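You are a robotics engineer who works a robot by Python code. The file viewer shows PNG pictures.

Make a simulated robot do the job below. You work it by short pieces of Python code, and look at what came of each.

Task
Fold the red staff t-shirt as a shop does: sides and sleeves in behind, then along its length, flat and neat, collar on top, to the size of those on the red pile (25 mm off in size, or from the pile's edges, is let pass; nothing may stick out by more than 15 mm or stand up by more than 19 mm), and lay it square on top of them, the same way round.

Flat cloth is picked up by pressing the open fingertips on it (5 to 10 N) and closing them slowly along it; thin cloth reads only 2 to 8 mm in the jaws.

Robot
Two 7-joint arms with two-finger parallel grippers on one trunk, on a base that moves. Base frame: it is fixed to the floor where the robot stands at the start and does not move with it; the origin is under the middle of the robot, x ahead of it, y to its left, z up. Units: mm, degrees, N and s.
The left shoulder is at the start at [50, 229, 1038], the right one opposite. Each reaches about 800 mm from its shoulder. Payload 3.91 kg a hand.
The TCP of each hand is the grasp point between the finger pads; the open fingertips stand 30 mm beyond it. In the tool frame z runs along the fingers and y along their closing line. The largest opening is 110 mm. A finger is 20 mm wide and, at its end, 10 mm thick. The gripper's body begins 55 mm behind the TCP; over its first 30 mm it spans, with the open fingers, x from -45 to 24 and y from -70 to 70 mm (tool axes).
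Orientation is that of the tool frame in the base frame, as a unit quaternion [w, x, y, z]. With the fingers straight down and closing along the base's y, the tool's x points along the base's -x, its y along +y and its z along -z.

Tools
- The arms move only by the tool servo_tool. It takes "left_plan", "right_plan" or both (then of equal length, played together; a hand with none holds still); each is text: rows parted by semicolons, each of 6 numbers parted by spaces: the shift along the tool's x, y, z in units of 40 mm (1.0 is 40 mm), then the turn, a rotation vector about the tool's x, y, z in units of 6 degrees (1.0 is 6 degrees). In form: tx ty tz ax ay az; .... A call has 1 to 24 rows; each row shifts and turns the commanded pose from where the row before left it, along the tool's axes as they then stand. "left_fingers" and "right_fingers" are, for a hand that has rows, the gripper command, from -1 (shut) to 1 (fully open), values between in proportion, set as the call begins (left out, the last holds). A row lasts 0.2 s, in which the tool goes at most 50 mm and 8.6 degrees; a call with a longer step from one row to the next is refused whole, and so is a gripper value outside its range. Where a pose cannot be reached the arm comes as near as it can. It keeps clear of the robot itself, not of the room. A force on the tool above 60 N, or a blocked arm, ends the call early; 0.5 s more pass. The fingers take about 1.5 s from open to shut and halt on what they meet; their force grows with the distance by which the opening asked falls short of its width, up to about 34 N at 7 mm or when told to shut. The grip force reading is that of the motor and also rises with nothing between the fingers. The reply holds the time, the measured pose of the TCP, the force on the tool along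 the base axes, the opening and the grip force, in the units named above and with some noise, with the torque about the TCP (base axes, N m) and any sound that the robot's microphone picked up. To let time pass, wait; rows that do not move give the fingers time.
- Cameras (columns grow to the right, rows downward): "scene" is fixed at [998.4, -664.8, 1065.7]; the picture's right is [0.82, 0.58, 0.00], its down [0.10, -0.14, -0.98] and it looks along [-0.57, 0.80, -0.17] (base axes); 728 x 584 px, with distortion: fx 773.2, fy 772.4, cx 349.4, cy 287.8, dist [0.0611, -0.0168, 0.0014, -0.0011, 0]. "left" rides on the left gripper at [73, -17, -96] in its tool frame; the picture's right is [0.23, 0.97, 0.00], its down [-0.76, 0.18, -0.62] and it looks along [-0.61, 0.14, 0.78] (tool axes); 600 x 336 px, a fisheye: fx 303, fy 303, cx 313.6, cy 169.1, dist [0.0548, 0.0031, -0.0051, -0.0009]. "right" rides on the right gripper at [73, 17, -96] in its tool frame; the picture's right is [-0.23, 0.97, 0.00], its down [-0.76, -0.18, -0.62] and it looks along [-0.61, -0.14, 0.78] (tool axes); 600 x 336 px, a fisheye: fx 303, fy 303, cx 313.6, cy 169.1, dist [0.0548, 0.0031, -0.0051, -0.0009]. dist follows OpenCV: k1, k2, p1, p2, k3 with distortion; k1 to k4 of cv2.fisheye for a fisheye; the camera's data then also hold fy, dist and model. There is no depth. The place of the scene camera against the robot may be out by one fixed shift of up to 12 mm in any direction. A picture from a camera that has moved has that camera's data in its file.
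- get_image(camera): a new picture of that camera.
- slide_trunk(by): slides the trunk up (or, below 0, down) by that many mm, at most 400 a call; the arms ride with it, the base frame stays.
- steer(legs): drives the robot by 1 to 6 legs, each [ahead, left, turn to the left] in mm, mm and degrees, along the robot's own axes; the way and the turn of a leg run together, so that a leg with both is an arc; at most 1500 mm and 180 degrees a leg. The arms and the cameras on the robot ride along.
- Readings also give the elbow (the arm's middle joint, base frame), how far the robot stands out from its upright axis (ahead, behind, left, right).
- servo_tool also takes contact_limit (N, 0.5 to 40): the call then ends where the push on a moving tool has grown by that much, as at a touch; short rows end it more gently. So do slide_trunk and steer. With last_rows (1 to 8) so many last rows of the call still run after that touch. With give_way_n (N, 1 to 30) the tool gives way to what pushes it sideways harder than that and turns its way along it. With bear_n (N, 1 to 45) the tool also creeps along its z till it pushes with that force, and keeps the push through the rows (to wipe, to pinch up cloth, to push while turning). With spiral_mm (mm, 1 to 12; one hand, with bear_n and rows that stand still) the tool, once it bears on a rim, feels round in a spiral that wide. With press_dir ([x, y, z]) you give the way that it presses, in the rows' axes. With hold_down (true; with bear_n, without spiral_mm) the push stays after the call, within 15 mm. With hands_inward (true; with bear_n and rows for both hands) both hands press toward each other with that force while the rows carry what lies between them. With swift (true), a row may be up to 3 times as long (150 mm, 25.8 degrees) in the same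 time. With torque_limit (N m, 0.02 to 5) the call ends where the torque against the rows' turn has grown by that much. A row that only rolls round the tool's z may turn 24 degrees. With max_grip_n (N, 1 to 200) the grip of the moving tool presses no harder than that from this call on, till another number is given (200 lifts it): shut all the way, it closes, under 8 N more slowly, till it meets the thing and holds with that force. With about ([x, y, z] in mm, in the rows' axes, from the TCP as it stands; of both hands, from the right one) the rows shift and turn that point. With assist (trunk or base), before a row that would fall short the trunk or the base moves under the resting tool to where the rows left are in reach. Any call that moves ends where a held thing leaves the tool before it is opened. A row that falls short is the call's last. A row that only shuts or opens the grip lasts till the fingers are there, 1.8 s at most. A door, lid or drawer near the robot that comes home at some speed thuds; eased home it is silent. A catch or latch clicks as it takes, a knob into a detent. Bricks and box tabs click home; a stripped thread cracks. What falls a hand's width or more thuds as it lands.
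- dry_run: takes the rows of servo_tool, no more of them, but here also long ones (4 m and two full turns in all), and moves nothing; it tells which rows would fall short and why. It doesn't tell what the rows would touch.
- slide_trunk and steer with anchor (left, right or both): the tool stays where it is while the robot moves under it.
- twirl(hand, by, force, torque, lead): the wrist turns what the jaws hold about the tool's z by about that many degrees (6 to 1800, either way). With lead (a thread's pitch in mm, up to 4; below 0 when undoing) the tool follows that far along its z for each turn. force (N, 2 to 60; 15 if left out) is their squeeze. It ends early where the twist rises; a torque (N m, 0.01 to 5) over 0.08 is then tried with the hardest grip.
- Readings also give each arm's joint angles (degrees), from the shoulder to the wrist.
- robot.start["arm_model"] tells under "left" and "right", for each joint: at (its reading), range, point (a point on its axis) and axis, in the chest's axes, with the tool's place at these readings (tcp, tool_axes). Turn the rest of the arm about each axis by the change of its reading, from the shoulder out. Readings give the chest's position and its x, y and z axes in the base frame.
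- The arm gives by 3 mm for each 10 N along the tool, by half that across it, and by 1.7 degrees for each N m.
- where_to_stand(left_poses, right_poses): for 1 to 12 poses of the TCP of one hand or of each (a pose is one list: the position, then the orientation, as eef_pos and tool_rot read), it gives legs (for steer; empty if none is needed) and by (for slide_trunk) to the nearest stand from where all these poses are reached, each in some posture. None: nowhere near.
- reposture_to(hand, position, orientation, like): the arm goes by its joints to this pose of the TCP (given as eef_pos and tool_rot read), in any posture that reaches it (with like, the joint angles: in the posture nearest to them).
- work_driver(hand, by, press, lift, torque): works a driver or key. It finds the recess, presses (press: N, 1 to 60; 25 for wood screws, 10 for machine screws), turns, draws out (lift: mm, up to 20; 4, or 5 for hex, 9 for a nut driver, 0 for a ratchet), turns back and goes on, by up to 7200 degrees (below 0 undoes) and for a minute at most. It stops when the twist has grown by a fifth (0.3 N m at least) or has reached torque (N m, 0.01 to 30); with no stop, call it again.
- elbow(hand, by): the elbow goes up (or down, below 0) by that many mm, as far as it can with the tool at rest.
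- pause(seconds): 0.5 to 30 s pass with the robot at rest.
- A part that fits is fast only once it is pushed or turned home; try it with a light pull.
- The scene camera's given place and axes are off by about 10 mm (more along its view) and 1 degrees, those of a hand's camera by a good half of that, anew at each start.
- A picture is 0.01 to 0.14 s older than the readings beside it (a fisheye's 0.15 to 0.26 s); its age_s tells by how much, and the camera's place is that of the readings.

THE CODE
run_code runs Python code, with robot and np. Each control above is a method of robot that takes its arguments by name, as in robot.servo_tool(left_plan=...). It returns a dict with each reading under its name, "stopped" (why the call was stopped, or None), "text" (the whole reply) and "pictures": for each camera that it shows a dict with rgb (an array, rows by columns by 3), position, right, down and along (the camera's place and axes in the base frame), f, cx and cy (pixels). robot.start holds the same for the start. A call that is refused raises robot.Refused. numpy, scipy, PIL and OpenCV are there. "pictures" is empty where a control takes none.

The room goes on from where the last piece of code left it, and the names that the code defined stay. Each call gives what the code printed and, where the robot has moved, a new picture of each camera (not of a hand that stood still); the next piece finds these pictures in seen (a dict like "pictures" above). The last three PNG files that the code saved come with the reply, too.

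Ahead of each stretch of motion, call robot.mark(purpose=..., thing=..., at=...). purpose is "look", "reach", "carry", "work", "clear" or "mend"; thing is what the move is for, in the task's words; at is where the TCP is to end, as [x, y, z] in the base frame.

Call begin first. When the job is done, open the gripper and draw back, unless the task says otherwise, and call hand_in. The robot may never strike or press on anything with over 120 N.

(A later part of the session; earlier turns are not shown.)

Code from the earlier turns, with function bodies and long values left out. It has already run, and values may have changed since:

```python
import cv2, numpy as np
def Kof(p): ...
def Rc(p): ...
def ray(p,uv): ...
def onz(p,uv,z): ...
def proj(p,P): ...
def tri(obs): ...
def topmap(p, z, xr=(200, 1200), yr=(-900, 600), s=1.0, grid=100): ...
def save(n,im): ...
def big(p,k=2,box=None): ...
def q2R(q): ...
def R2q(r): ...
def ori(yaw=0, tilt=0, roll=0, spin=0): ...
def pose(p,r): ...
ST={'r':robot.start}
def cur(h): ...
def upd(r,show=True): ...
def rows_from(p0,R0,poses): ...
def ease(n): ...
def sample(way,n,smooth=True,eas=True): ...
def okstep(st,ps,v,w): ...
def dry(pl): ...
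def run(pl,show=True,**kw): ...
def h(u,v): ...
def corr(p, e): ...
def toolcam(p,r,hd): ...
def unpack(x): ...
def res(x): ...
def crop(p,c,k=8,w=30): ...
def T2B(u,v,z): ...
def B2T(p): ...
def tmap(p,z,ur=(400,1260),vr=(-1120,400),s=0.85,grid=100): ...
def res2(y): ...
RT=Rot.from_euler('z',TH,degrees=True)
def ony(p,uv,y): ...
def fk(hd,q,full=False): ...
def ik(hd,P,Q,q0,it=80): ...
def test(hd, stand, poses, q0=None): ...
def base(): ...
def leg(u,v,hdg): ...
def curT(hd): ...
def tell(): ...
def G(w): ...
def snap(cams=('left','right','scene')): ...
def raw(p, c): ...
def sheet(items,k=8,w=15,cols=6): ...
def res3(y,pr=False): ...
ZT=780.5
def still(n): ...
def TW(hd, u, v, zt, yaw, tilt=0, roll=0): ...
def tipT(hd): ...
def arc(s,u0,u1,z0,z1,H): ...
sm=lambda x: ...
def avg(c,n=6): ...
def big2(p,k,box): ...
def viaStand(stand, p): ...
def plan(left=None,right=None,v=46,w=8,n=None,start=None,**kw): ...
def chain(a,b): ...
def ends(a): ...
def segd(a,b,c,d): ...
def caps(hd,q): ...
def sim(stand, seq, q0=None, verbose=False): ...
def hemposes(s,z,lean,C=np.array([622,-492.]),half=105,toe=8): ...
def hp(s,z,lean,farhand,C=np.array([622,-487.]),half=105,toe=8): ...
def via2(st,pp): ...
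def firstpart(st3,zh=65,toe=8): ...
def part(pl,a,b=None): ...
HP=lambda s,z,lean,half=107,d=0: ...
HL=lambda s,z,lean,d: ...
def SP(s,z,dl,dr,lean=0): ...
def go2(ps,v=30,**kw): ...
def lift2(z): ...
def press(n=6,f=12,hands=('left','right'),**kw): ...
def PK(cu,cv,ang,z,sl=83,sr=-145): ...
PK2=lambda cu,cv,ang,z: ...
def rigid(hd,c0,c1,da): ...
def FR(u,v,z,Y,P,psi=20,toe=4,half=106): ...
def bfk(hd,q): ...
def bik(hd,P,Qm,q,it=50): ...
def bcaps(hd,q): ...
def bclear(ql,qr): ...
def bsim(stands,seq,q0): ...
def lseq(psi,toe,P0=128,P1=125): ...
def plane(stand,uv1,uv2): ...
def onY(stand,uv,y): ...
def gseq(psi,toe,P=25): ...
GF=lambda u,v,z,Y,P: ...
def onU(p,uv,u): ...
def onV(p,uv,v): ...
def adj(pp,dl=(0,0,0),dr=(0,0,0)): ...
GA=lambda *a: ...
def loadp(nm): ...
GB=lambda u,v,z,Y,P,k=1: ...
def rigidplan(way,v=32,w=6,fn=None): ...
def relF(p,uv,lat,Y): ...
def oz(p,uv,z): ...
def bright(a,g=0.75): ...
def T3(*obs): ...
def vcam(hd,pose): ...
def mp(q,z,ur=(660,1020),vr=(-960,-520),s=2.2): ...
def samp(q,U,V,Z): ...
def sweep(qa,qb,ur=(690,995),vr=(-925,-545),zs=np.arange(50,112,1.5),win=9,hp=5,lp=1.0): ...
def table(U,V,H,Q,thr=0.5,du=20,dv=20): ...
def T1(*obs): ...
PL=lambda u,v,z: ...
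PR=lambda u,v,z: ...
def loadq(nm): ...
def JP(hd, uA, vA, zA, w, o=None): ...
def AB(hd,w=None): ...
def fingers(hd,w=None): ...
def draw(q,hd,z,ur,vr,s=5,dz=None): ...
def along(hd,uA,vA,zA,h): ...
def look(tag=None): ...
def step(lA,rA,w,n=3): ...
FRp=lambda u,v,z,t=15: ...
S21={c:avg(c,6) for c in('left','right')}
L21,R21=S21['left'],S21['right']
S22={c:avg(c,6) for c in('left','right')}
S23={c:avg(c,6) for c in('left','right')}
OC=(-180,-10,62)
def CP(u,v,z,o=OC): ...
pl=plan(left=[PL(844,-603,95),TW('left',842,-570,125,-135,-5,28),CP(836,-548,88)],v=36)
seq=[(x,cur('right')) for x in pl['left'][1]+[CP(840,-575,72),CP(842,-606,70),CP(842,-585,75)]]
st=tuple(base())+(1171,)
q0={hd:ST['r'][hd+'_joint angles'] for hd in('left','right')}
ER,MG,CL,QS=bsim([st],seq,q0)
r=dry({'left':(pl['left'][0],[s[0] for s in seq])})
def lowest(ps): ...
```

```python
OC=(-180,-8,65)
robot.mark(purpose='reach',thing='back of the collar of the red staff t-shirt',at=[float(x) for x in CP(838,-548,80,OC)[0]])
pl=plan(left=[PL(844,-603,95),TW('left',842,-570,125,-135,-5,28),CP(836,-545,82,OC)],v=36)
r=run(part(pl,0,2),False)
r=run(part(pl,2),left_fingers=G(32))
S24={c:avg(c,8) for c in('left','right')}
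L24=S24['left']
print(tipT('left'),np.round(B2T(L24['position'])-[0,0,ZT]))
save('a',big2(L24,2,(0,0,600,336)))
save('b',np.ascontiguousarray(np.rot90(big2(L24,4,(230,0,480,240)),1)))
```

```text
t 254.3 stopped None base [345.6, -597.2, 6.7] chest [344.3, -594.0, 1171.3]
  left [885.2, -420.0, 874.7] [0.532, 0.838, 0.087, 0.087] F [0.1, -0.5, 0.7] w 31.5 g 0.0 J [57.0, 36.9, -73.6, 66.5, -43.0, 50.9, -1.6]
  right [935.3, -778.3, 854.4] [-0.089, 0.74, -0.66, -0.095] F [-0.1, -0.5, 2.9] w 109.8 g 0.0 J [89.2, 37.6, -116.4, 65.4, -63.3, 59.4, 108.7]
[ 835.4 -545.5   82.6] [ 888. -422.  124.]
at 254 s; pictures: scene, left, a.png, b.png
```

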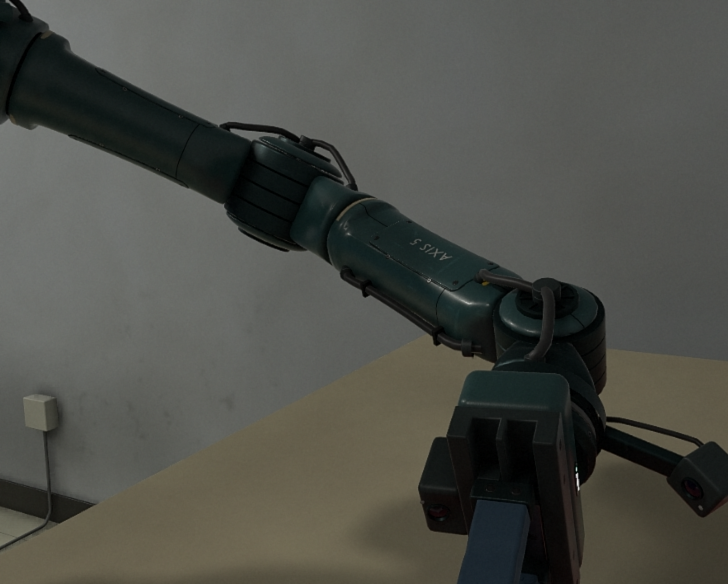

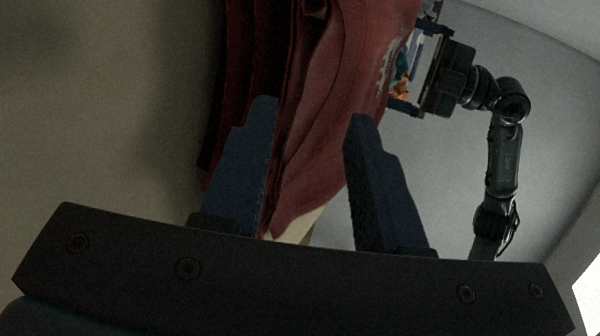

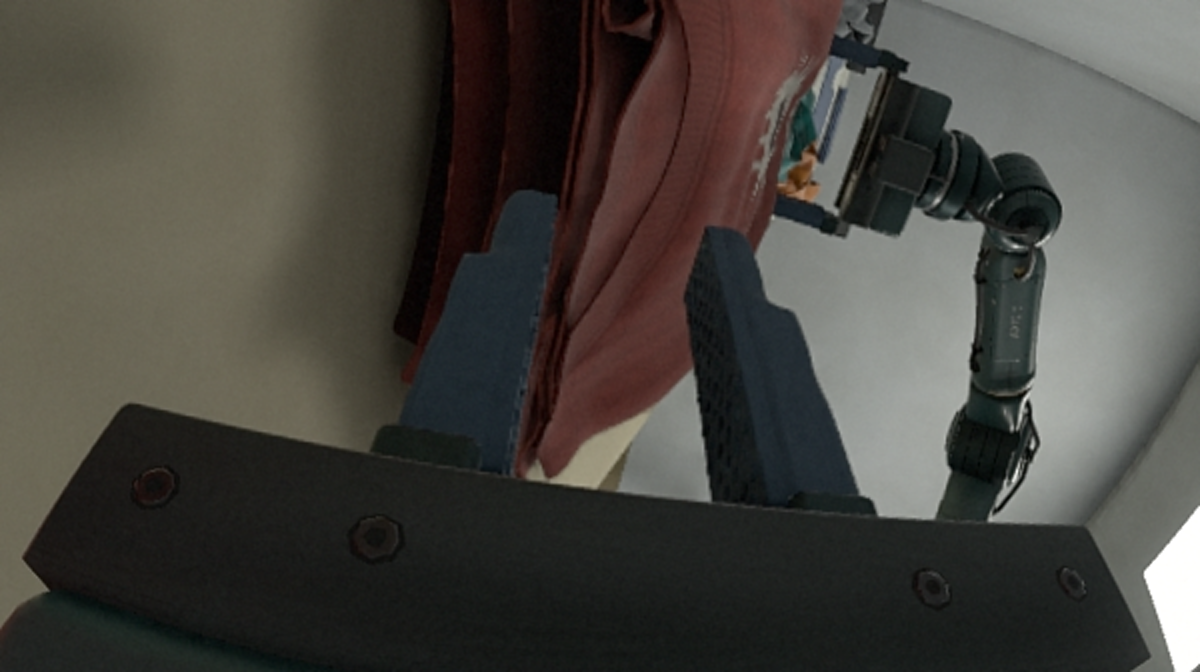

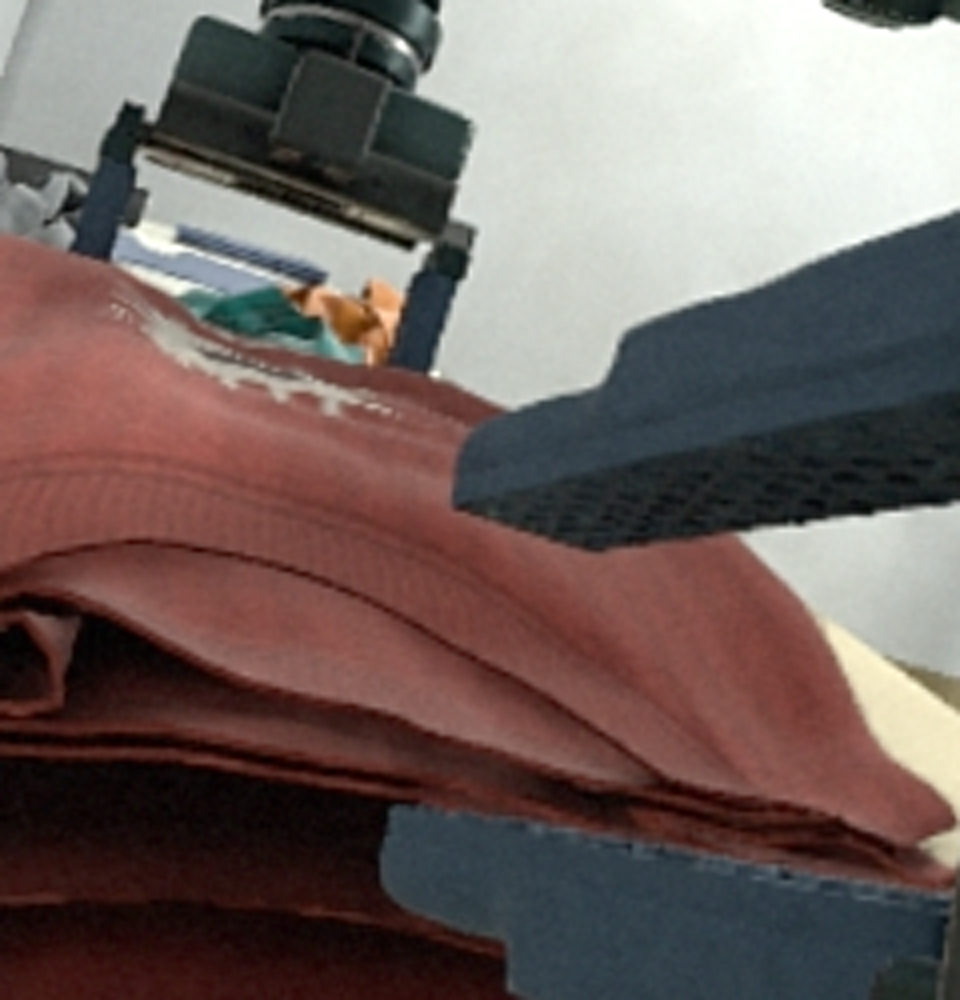

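```python
def vmap(q,v,ur=(690,990),zr=(-5,115),s=4,g=0.6):
    U,Z=np.meshgrid(np.arange(ur[1],ur[0],-1/s),np.arange(zr[1],zr[0],-1/s))
    P=RT.apply(np.stack([U.ravel(),np.full(U.size,v),Z.ravel()+ZT],1)); uv=proj(q,P).astype('float32')
    im=cv2.remap(bright(q['rgb'],g),uv[:,0].reshape(U.shape),uv[:,1].reshape(U.shape),cv2.INTER_CUBIC)
    for z in range(0,zr[1],10):
        y=int((zr[1]-z)*s); cv2.line(im,(0,y),(im.shape[1],y),(90,160,0) if z%50 else (255,255,0),1); cv2.putText(im,str(z),(2,y-2),0,0.4,(0,255,255),1)
    for u in range(int(np.ceil(ur[0]/20))*20,ur[1],20):
        x=int((ur[1]-u)*s); cv2.line(im,(x,0),(x,14),(255,255,0),1); cv2.putText(im,str(u),(x+2,24),0,0.4,(0,255,255),1)
    return im
save('a',np.vstack([vmap(L24,-569),vmap(L24,-583)]))
save('b',np.vstack([vmap(L24,-700),vmap(L24,-820)]))
print(AB('left'))
```

```text
(array([ 835.3, -538.9,   68.4]), array([ 835.5, -552.2,   96.9]))
at 254 s; pictures: a.png, b.png
```

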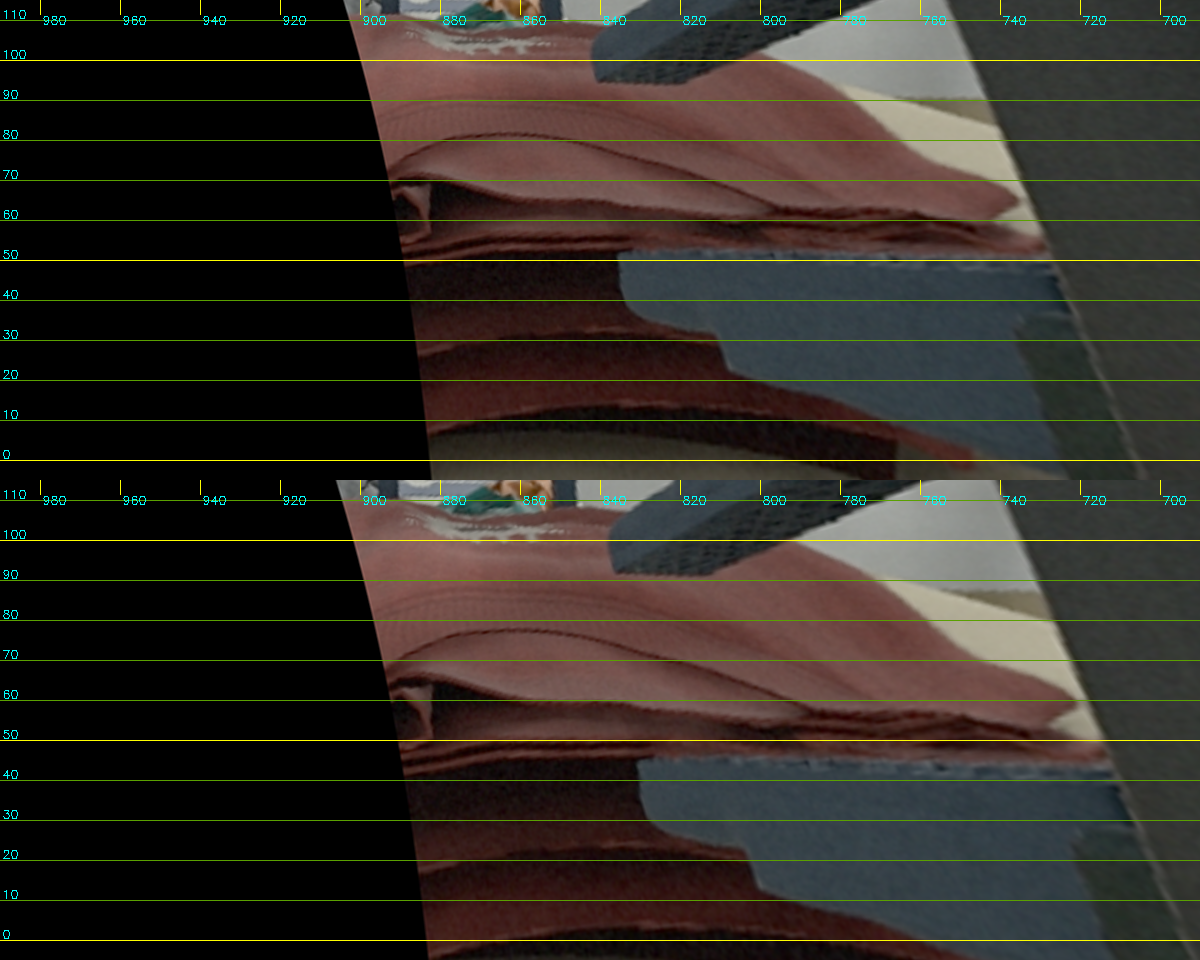

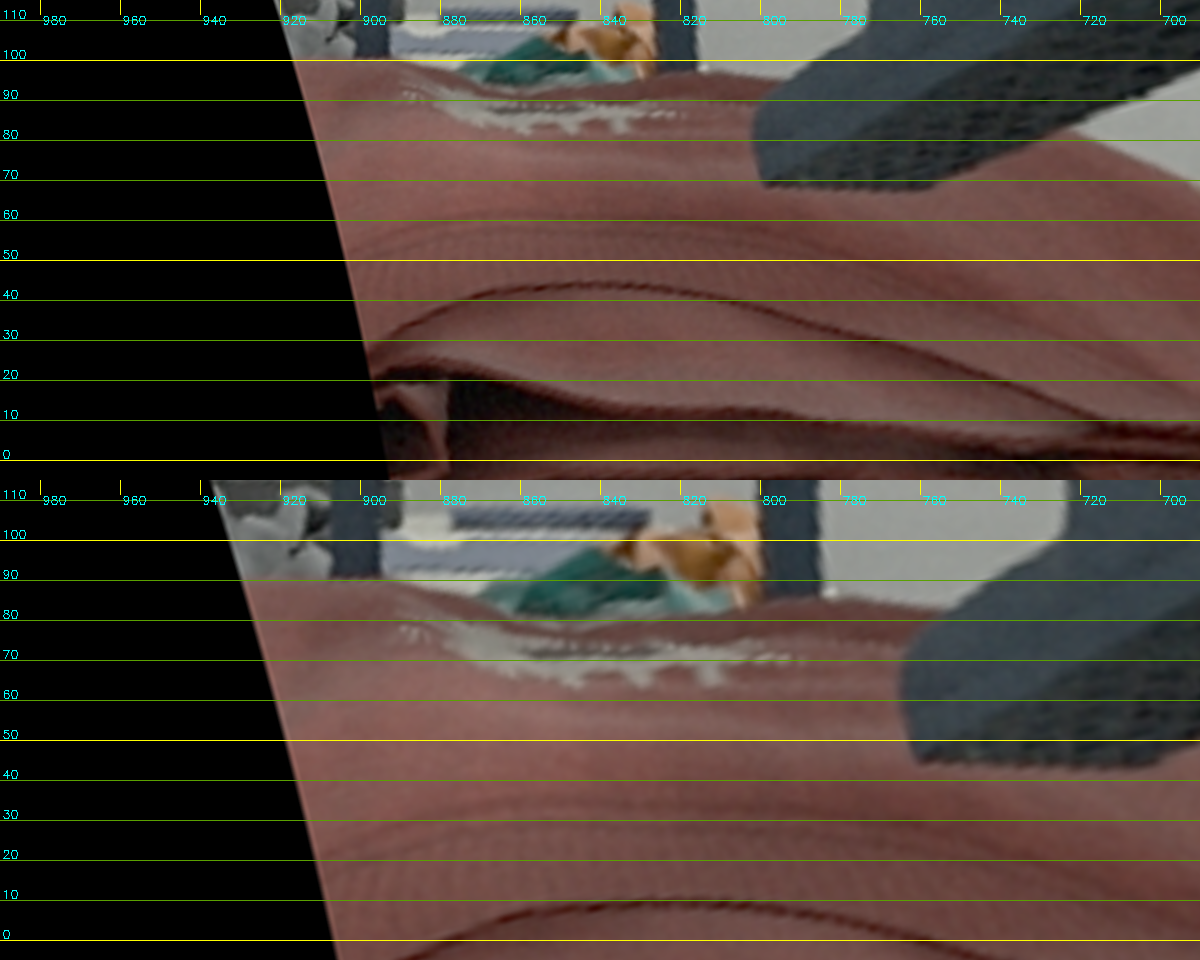

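```python
print('flap top',T3((L21,(805,46)),(L24,(652,38))))
def CA(u,v,z,w=32,o=None): return JP('left',u,v,z,w,o or OC)
pl=plan(left=[CA(860,-570,70),CA(862,-576,57)],v=14)
r=dry(pl); assert 'fall short' not in r['text']
r=run(pl)
S25={'left':avg('left',8)}; L25=S25['left']
print(AB('left'),np.round(B2T(L25['position'])-[0,0,ZT]))
save('a',np.ascontiguousarray(np.rot90(big2(L25,4,(230,0,480,240)),1)))
save('b',np.vstack([vmap(L25,-569),vmap(L25,-583)]))
```

```text
flap top ([880.5, -567.9, 68.9], [[4.8, 2.5], [-3.1, 4.5]])
every row is in reach
t 256.0 stopped None base [345.6, -597.2, 6.7] chest [344.3, -594.0, 1171.3]
  left [916.4, -454.1, 862.9] [0.529, 0.839, 0.085, 0.091] F [0.8, -0.3, 0.9] w 31.5 g 0.0 J [58.5, 27.6, -73.9, 55.7, -43.9, 51.6, -3.4]
  right [935.3, -778.3, 854.4] [-0.089, 0.74, -0.66, -0.095] F [0.0, -0.6, 2.8] w 109.8 g 0.1 J [89.2, 37.6, -116.4, 65.4, -63.3, 59.4, 108.7]
(array([ 862.7, -576.1,   56.5]), array([ 862.6, -589.6,   84.9])) [ 914. -460.  113.]
at 256 s; pictures: scene, left, a.png, b.png
```

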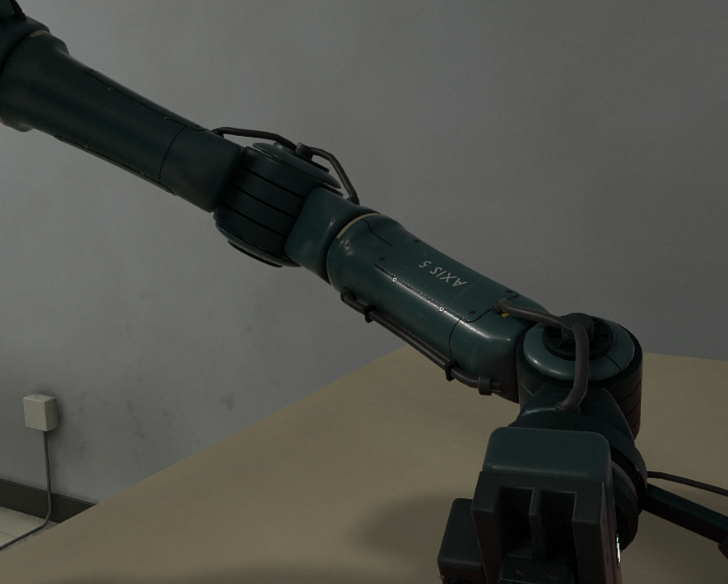

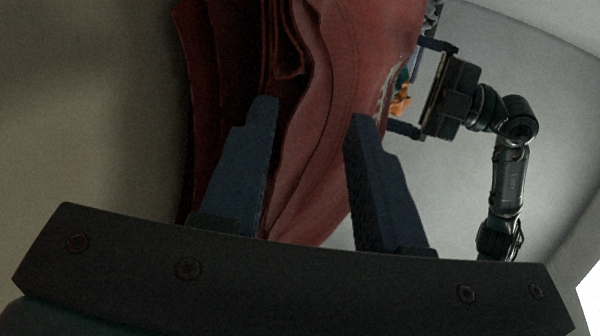

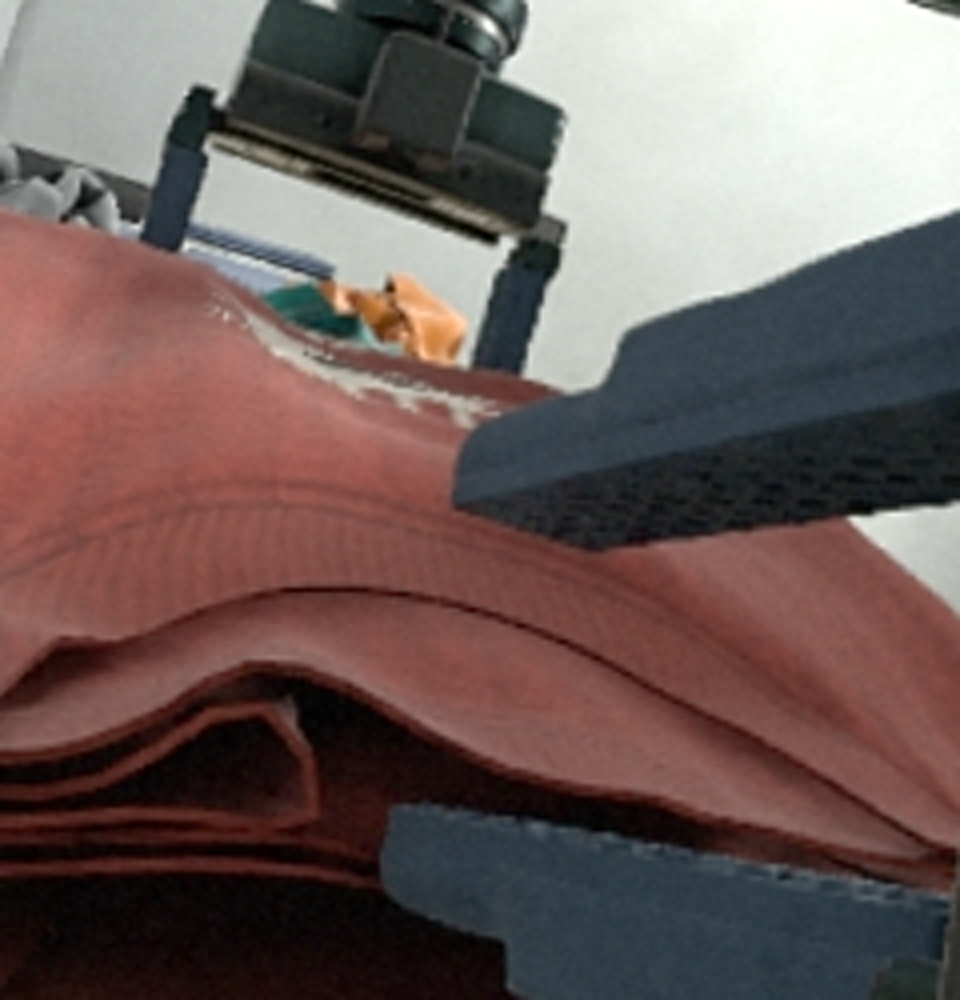

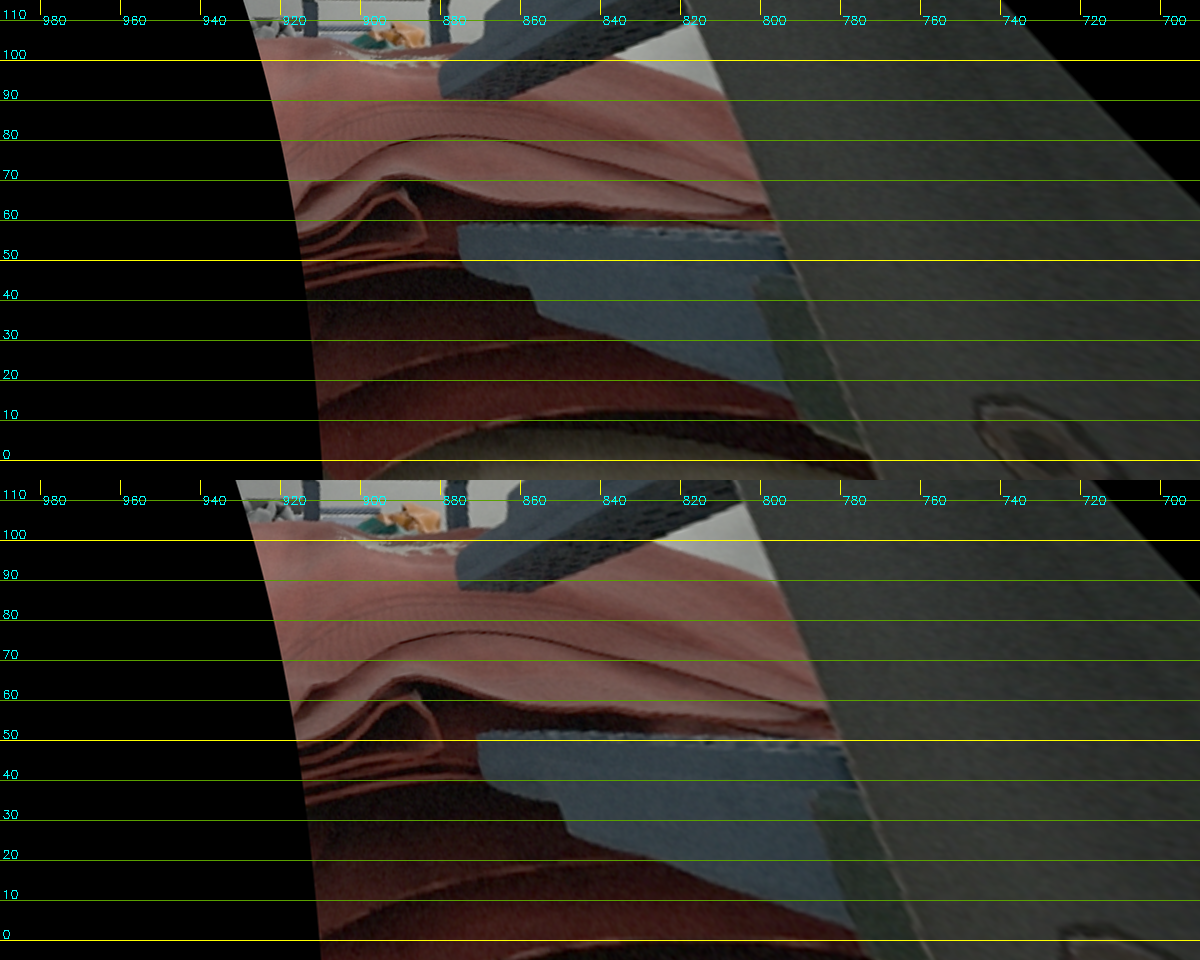

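```python
pl=plan(left=[CA(862,-586,52.5),CA(860,-600,52)],v=8)
r=run(pl)
S26={'left':avg('left',6)}; L26=S26['left']
print(AB('left'))
save('a',np.ascontiguousarray(np.rot90(big2(L26,4,(230,0,480,240)),1)))
```

```text
t 257.6 stopped None base [345.6, -597.2, 6.7] chest [344.3, -594.0, 1171.3]
  left [916.2, -478.4, 859.1] [0.534, 0.836, 0.086, 0.089] F [0.5, -0.1, 0.9] w 31.5 g 0.0 J [58.0, 25.3, -74.2, 55.9, -44.3, 49.3, -2.7]
  right [935.4, -778.3, 854.4] [-0.089, 0.74, -0.66, -0.095] F [0.1, -0.4, 2.8] w 109.8 g 0.0 J [89.2, 37.6, -116.4, 65.4, -63.3, 59.4, 108.7]
(array([ 859.6, -600.6,   52.9]), array([ 859.6, -613.7,   81.5]))
at 258 s; pictures: scene, left, a.png
```

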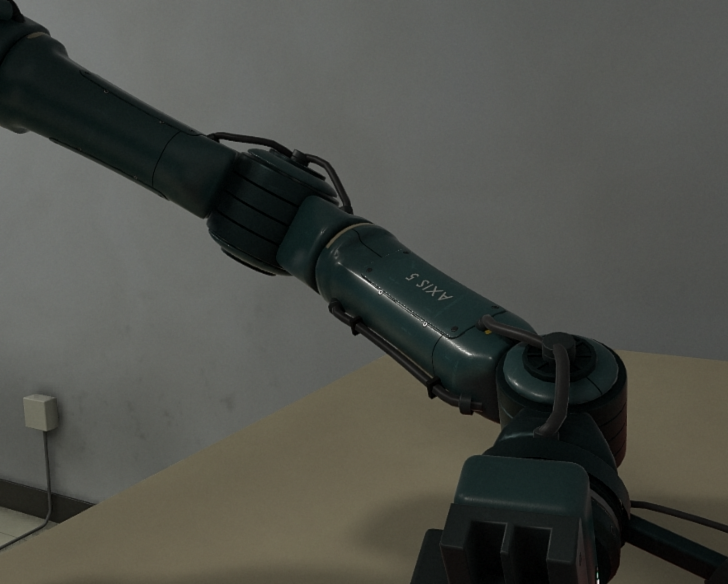

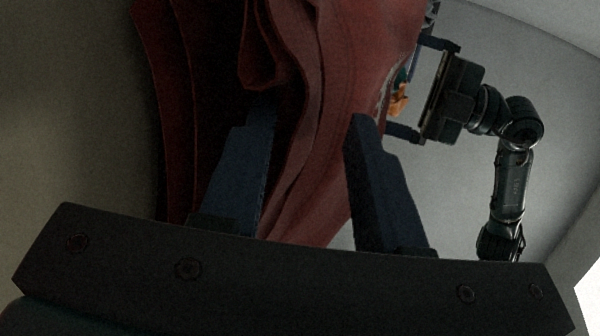

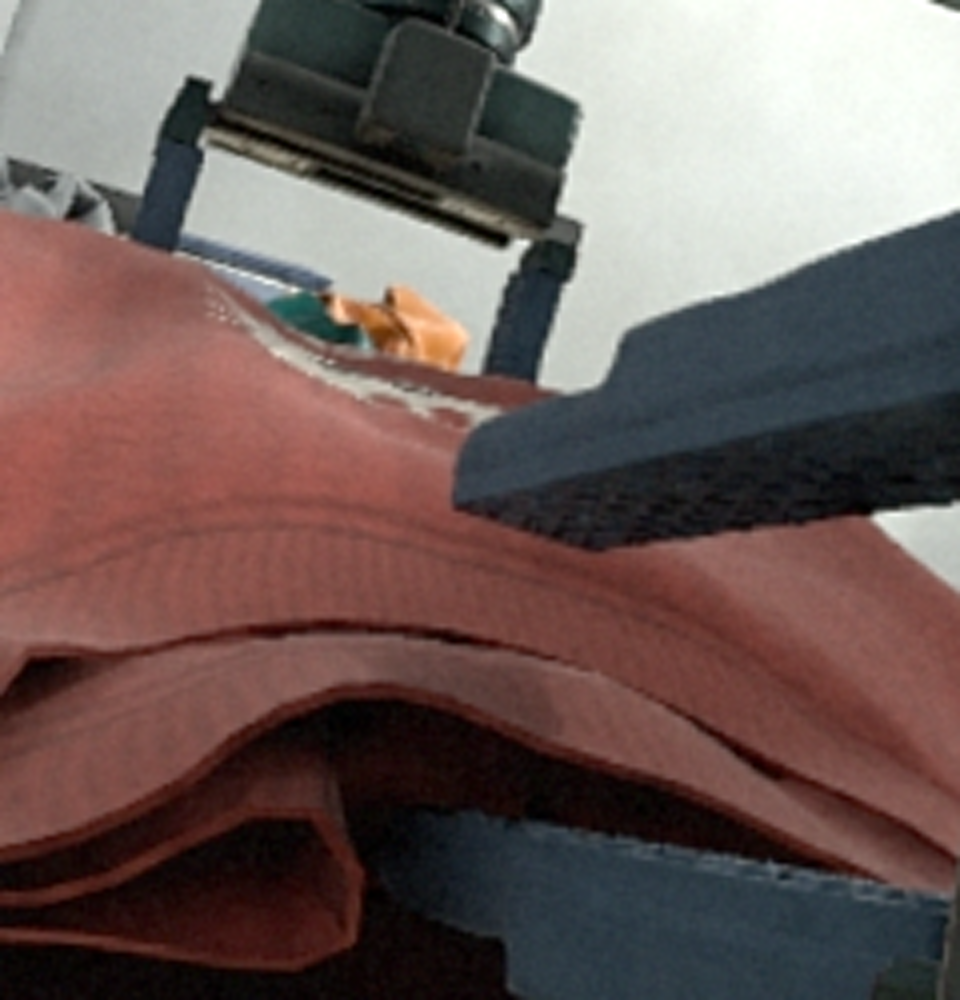

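```python
robot.mark(purpose='work',thing='red staff t-shirt: draw the top layer over the hem',at=[float(x) for x in CP(859,-592,70,OC)[0]])
r=upd(robot.servo_tool(left_plan=still(4),left_fingers=-1,max_grip_n=20),True)
S27={c:avg(c,6) for c in('left','right')}
t0=tipT('left'); print(t0)
pl=plan(left=[CP(859,t0[1]+10,t0[2]+3,OC)],v=4)
r=run(pl)
S28={c:avg(c,6) for c in('left','right')}
print(tipT('left'))
save('a',np.hstack([np.ascontiguousarray(np.rot90(big2(q['left'],3,(170,0,480,240)),1)) for q in(S27,S28)]))
save('b',np.vstack([big2(S27['right'],2,(0,0,600,270)),big2(S28['right'],2,(0,0,600,270))]))
```

```text
t 259.5 stopped None base [345.6, -597.2, 6.7] chest [344.3, -594.0, 1171.3]
  left [916.4, -478.3, 859.2] [0.535, 0.836, 0.086, 0.09] F [0.7, -0.7, 0.6] w 1.9 g 20.5 J [58.0, 25.3, -74.1, 55.9, -44.3, 49.3, -2.7]
  right [935.4, -778.3, 854.4] [-0.089, 0.74, -0.66, -0.095] F [0.0, -0.6, 2.7] w 109.8 g 0.1 J [89.2, 37.6, -116.4, 65.4, -63.3, 59.4, 108.7]
[ 859.8 -607.1   67.3]
t 260.6 stopped None base [345.6, -597.2, 6.7] chest [344.3, -594.0, 1171.3]
  left [914.4, -469.1, 862.5] [0.531, 0.838, 0.087, 0.088] F [0.7, -1.0, 0.4] w 1.9 g 20.5 J [58.3, 26.8, -74.3, 57.0, -44.5, 49.8, -2.0]
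  right [935.4, -778.3, 854.4] [-0.089, 0.74, -0.66, -0.095] F [0.2, -0.5, 2.8] w 109.8 g 0.1 J [89.2, 37.6, -116.3, 65.4, -63.3, 59.4, 108.7]
[ 858.8 -597.6   70.4]
at 261 s; pictures: scene, left, a.png, b.png
```

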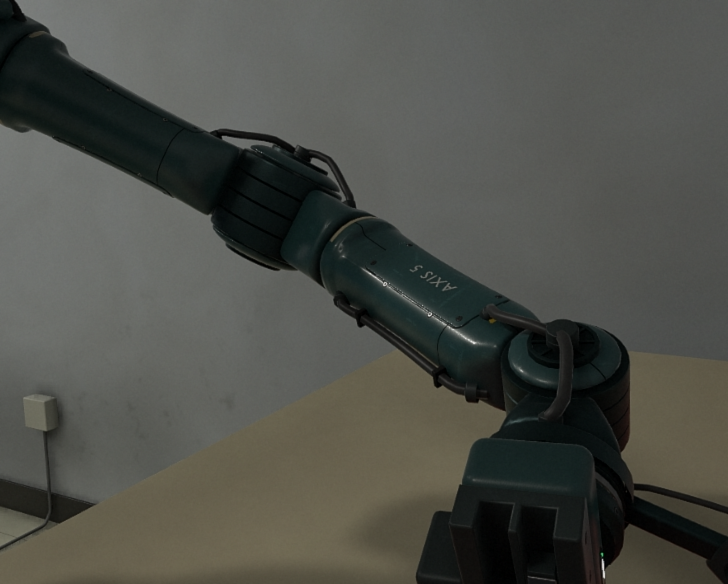

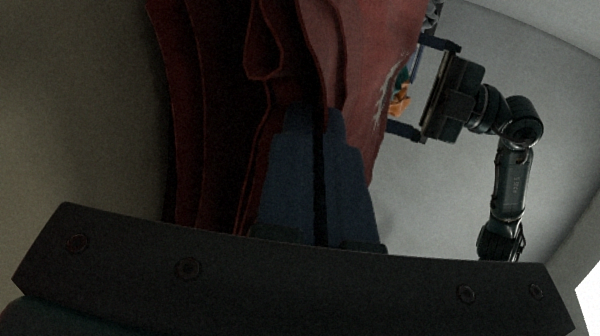

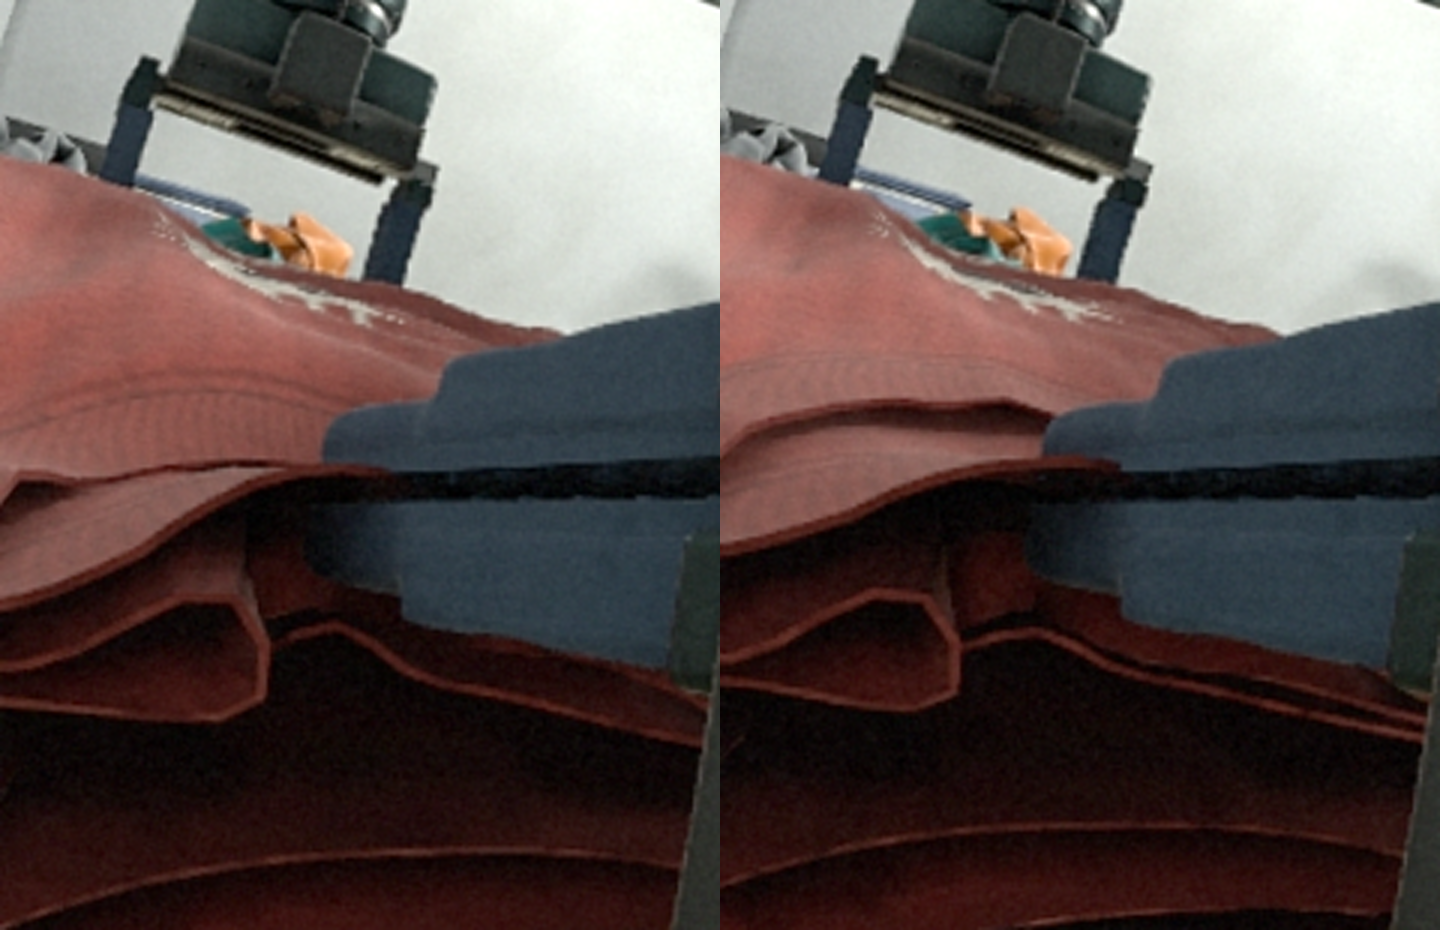

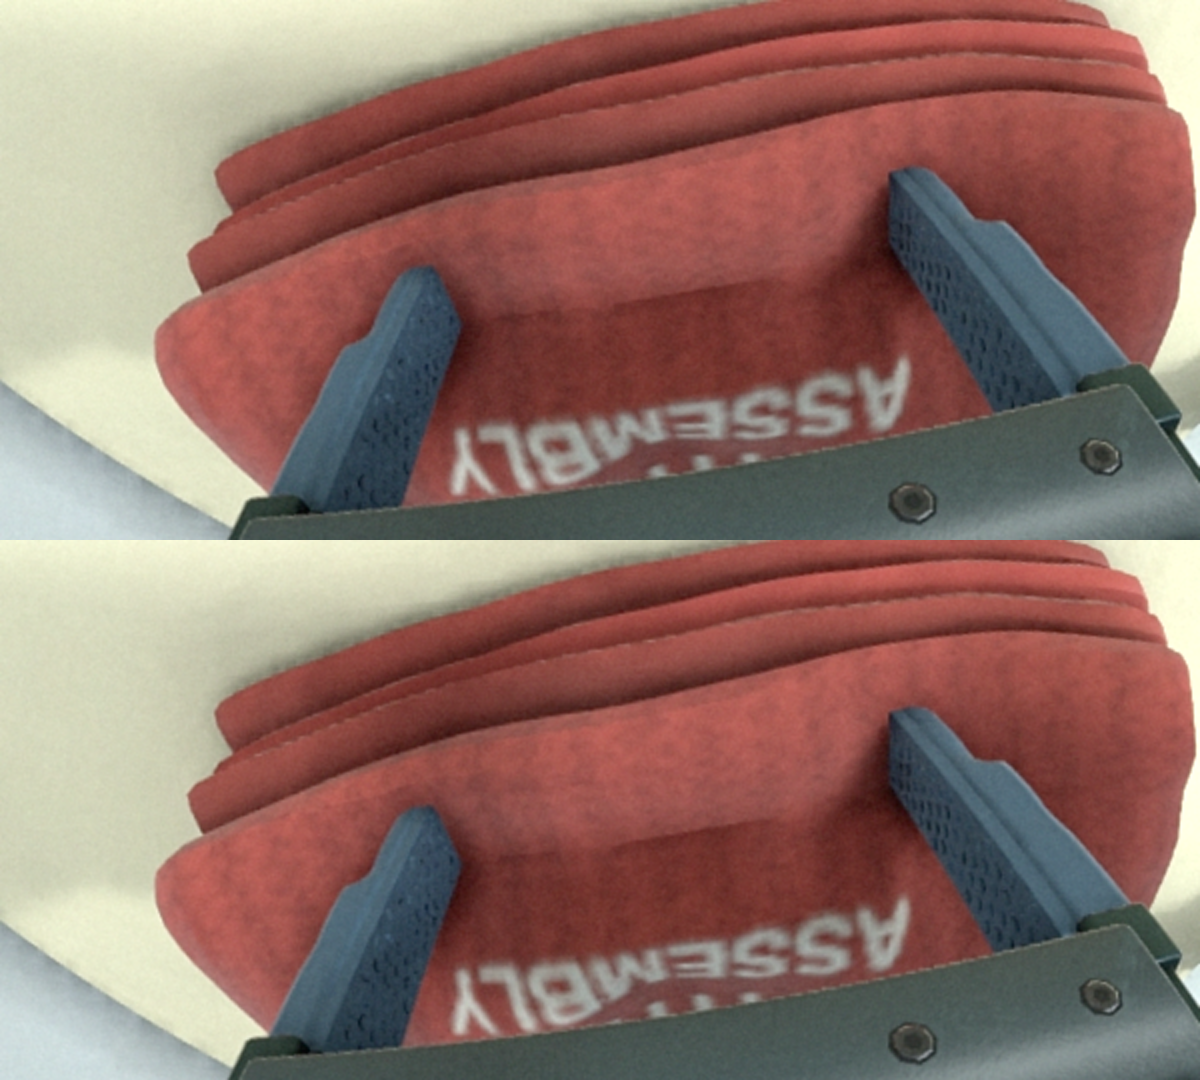

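```python
pl=plan(left=[CP(858,-589,72,OC)],v=4)
r=run(pl)
S29={c:avg(c,6) for c in('left','right')}
pl=plan(left=[CP(857,-581,74,OC)],right=[FRp(840,-869,66)],v=6)
r=run(pl)
S30={c:avg(c,6) for c in('left','right')}
print(tipT('left'),tipT('right'))
save('a',np.hstack([np.ascontiguousarray(np.rot90(big2(q['left'],3,(170,0,480,240)),1)) for q in(S29,S30)]))
save('b',np.vstack([big2(S29['right'],2,(0,0,600,270)),big2(S30['right'],2,(0,0,600,270))]))
save('c',np.vstack([vmap(q['left'],-569,s=3) for q in(S25,S28,S30)]))
```

```text
t 261.6 stopped None base [345.6, -597.2, 6.7] chest [344.3, -594.0, 1171.3]
  left [913.0, -459.7, 863.9] [0.531, 0.838, 0.087, 0.088] F [0.5, -1.0, 0.4] w 1.9 g 20.6 J [58.3, 27.9, -74.0, 57.5, -44.2, 50.5, -2.2]
  right [935.3, -778.2, 854.4] [-0.089, 0.741, -0.659, -0.095] F [0.0, -0.5, 2.9] w 109.8 g 0.0 J [89.2, 37.6, -116.3, 65.4, -63.3, 59.4, 108.7]
t 263.4 stopped None base [345.6, -597.2, 6.7] chest [344.5, -594.1, 1171.3]
  left [911.1, -452.8, 866.1] [0.529, 0.84, 0.081, 0.09] F [0.8, -1.2, 0.6] w 1.9 g 20.5 J [58.4, 28.9, -73.8, 58.1, -44.3, 51.3, -2.7]
  right [934.8, -775.6, 875.9] [-0.086, 0.74, -0.66, -0.1] F [-0.1, 0.2, -0.3] w 109.8 g 0.1 J [91.6, 38.1, -116.0, 66.8, -63.0, 62.0, 109.9]
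[ 857.3 -581.    73.9] [ 839.7 -869.7   64.9]
at 263 s; pictures: scene, right, left, a.png, b.png, c.png
```

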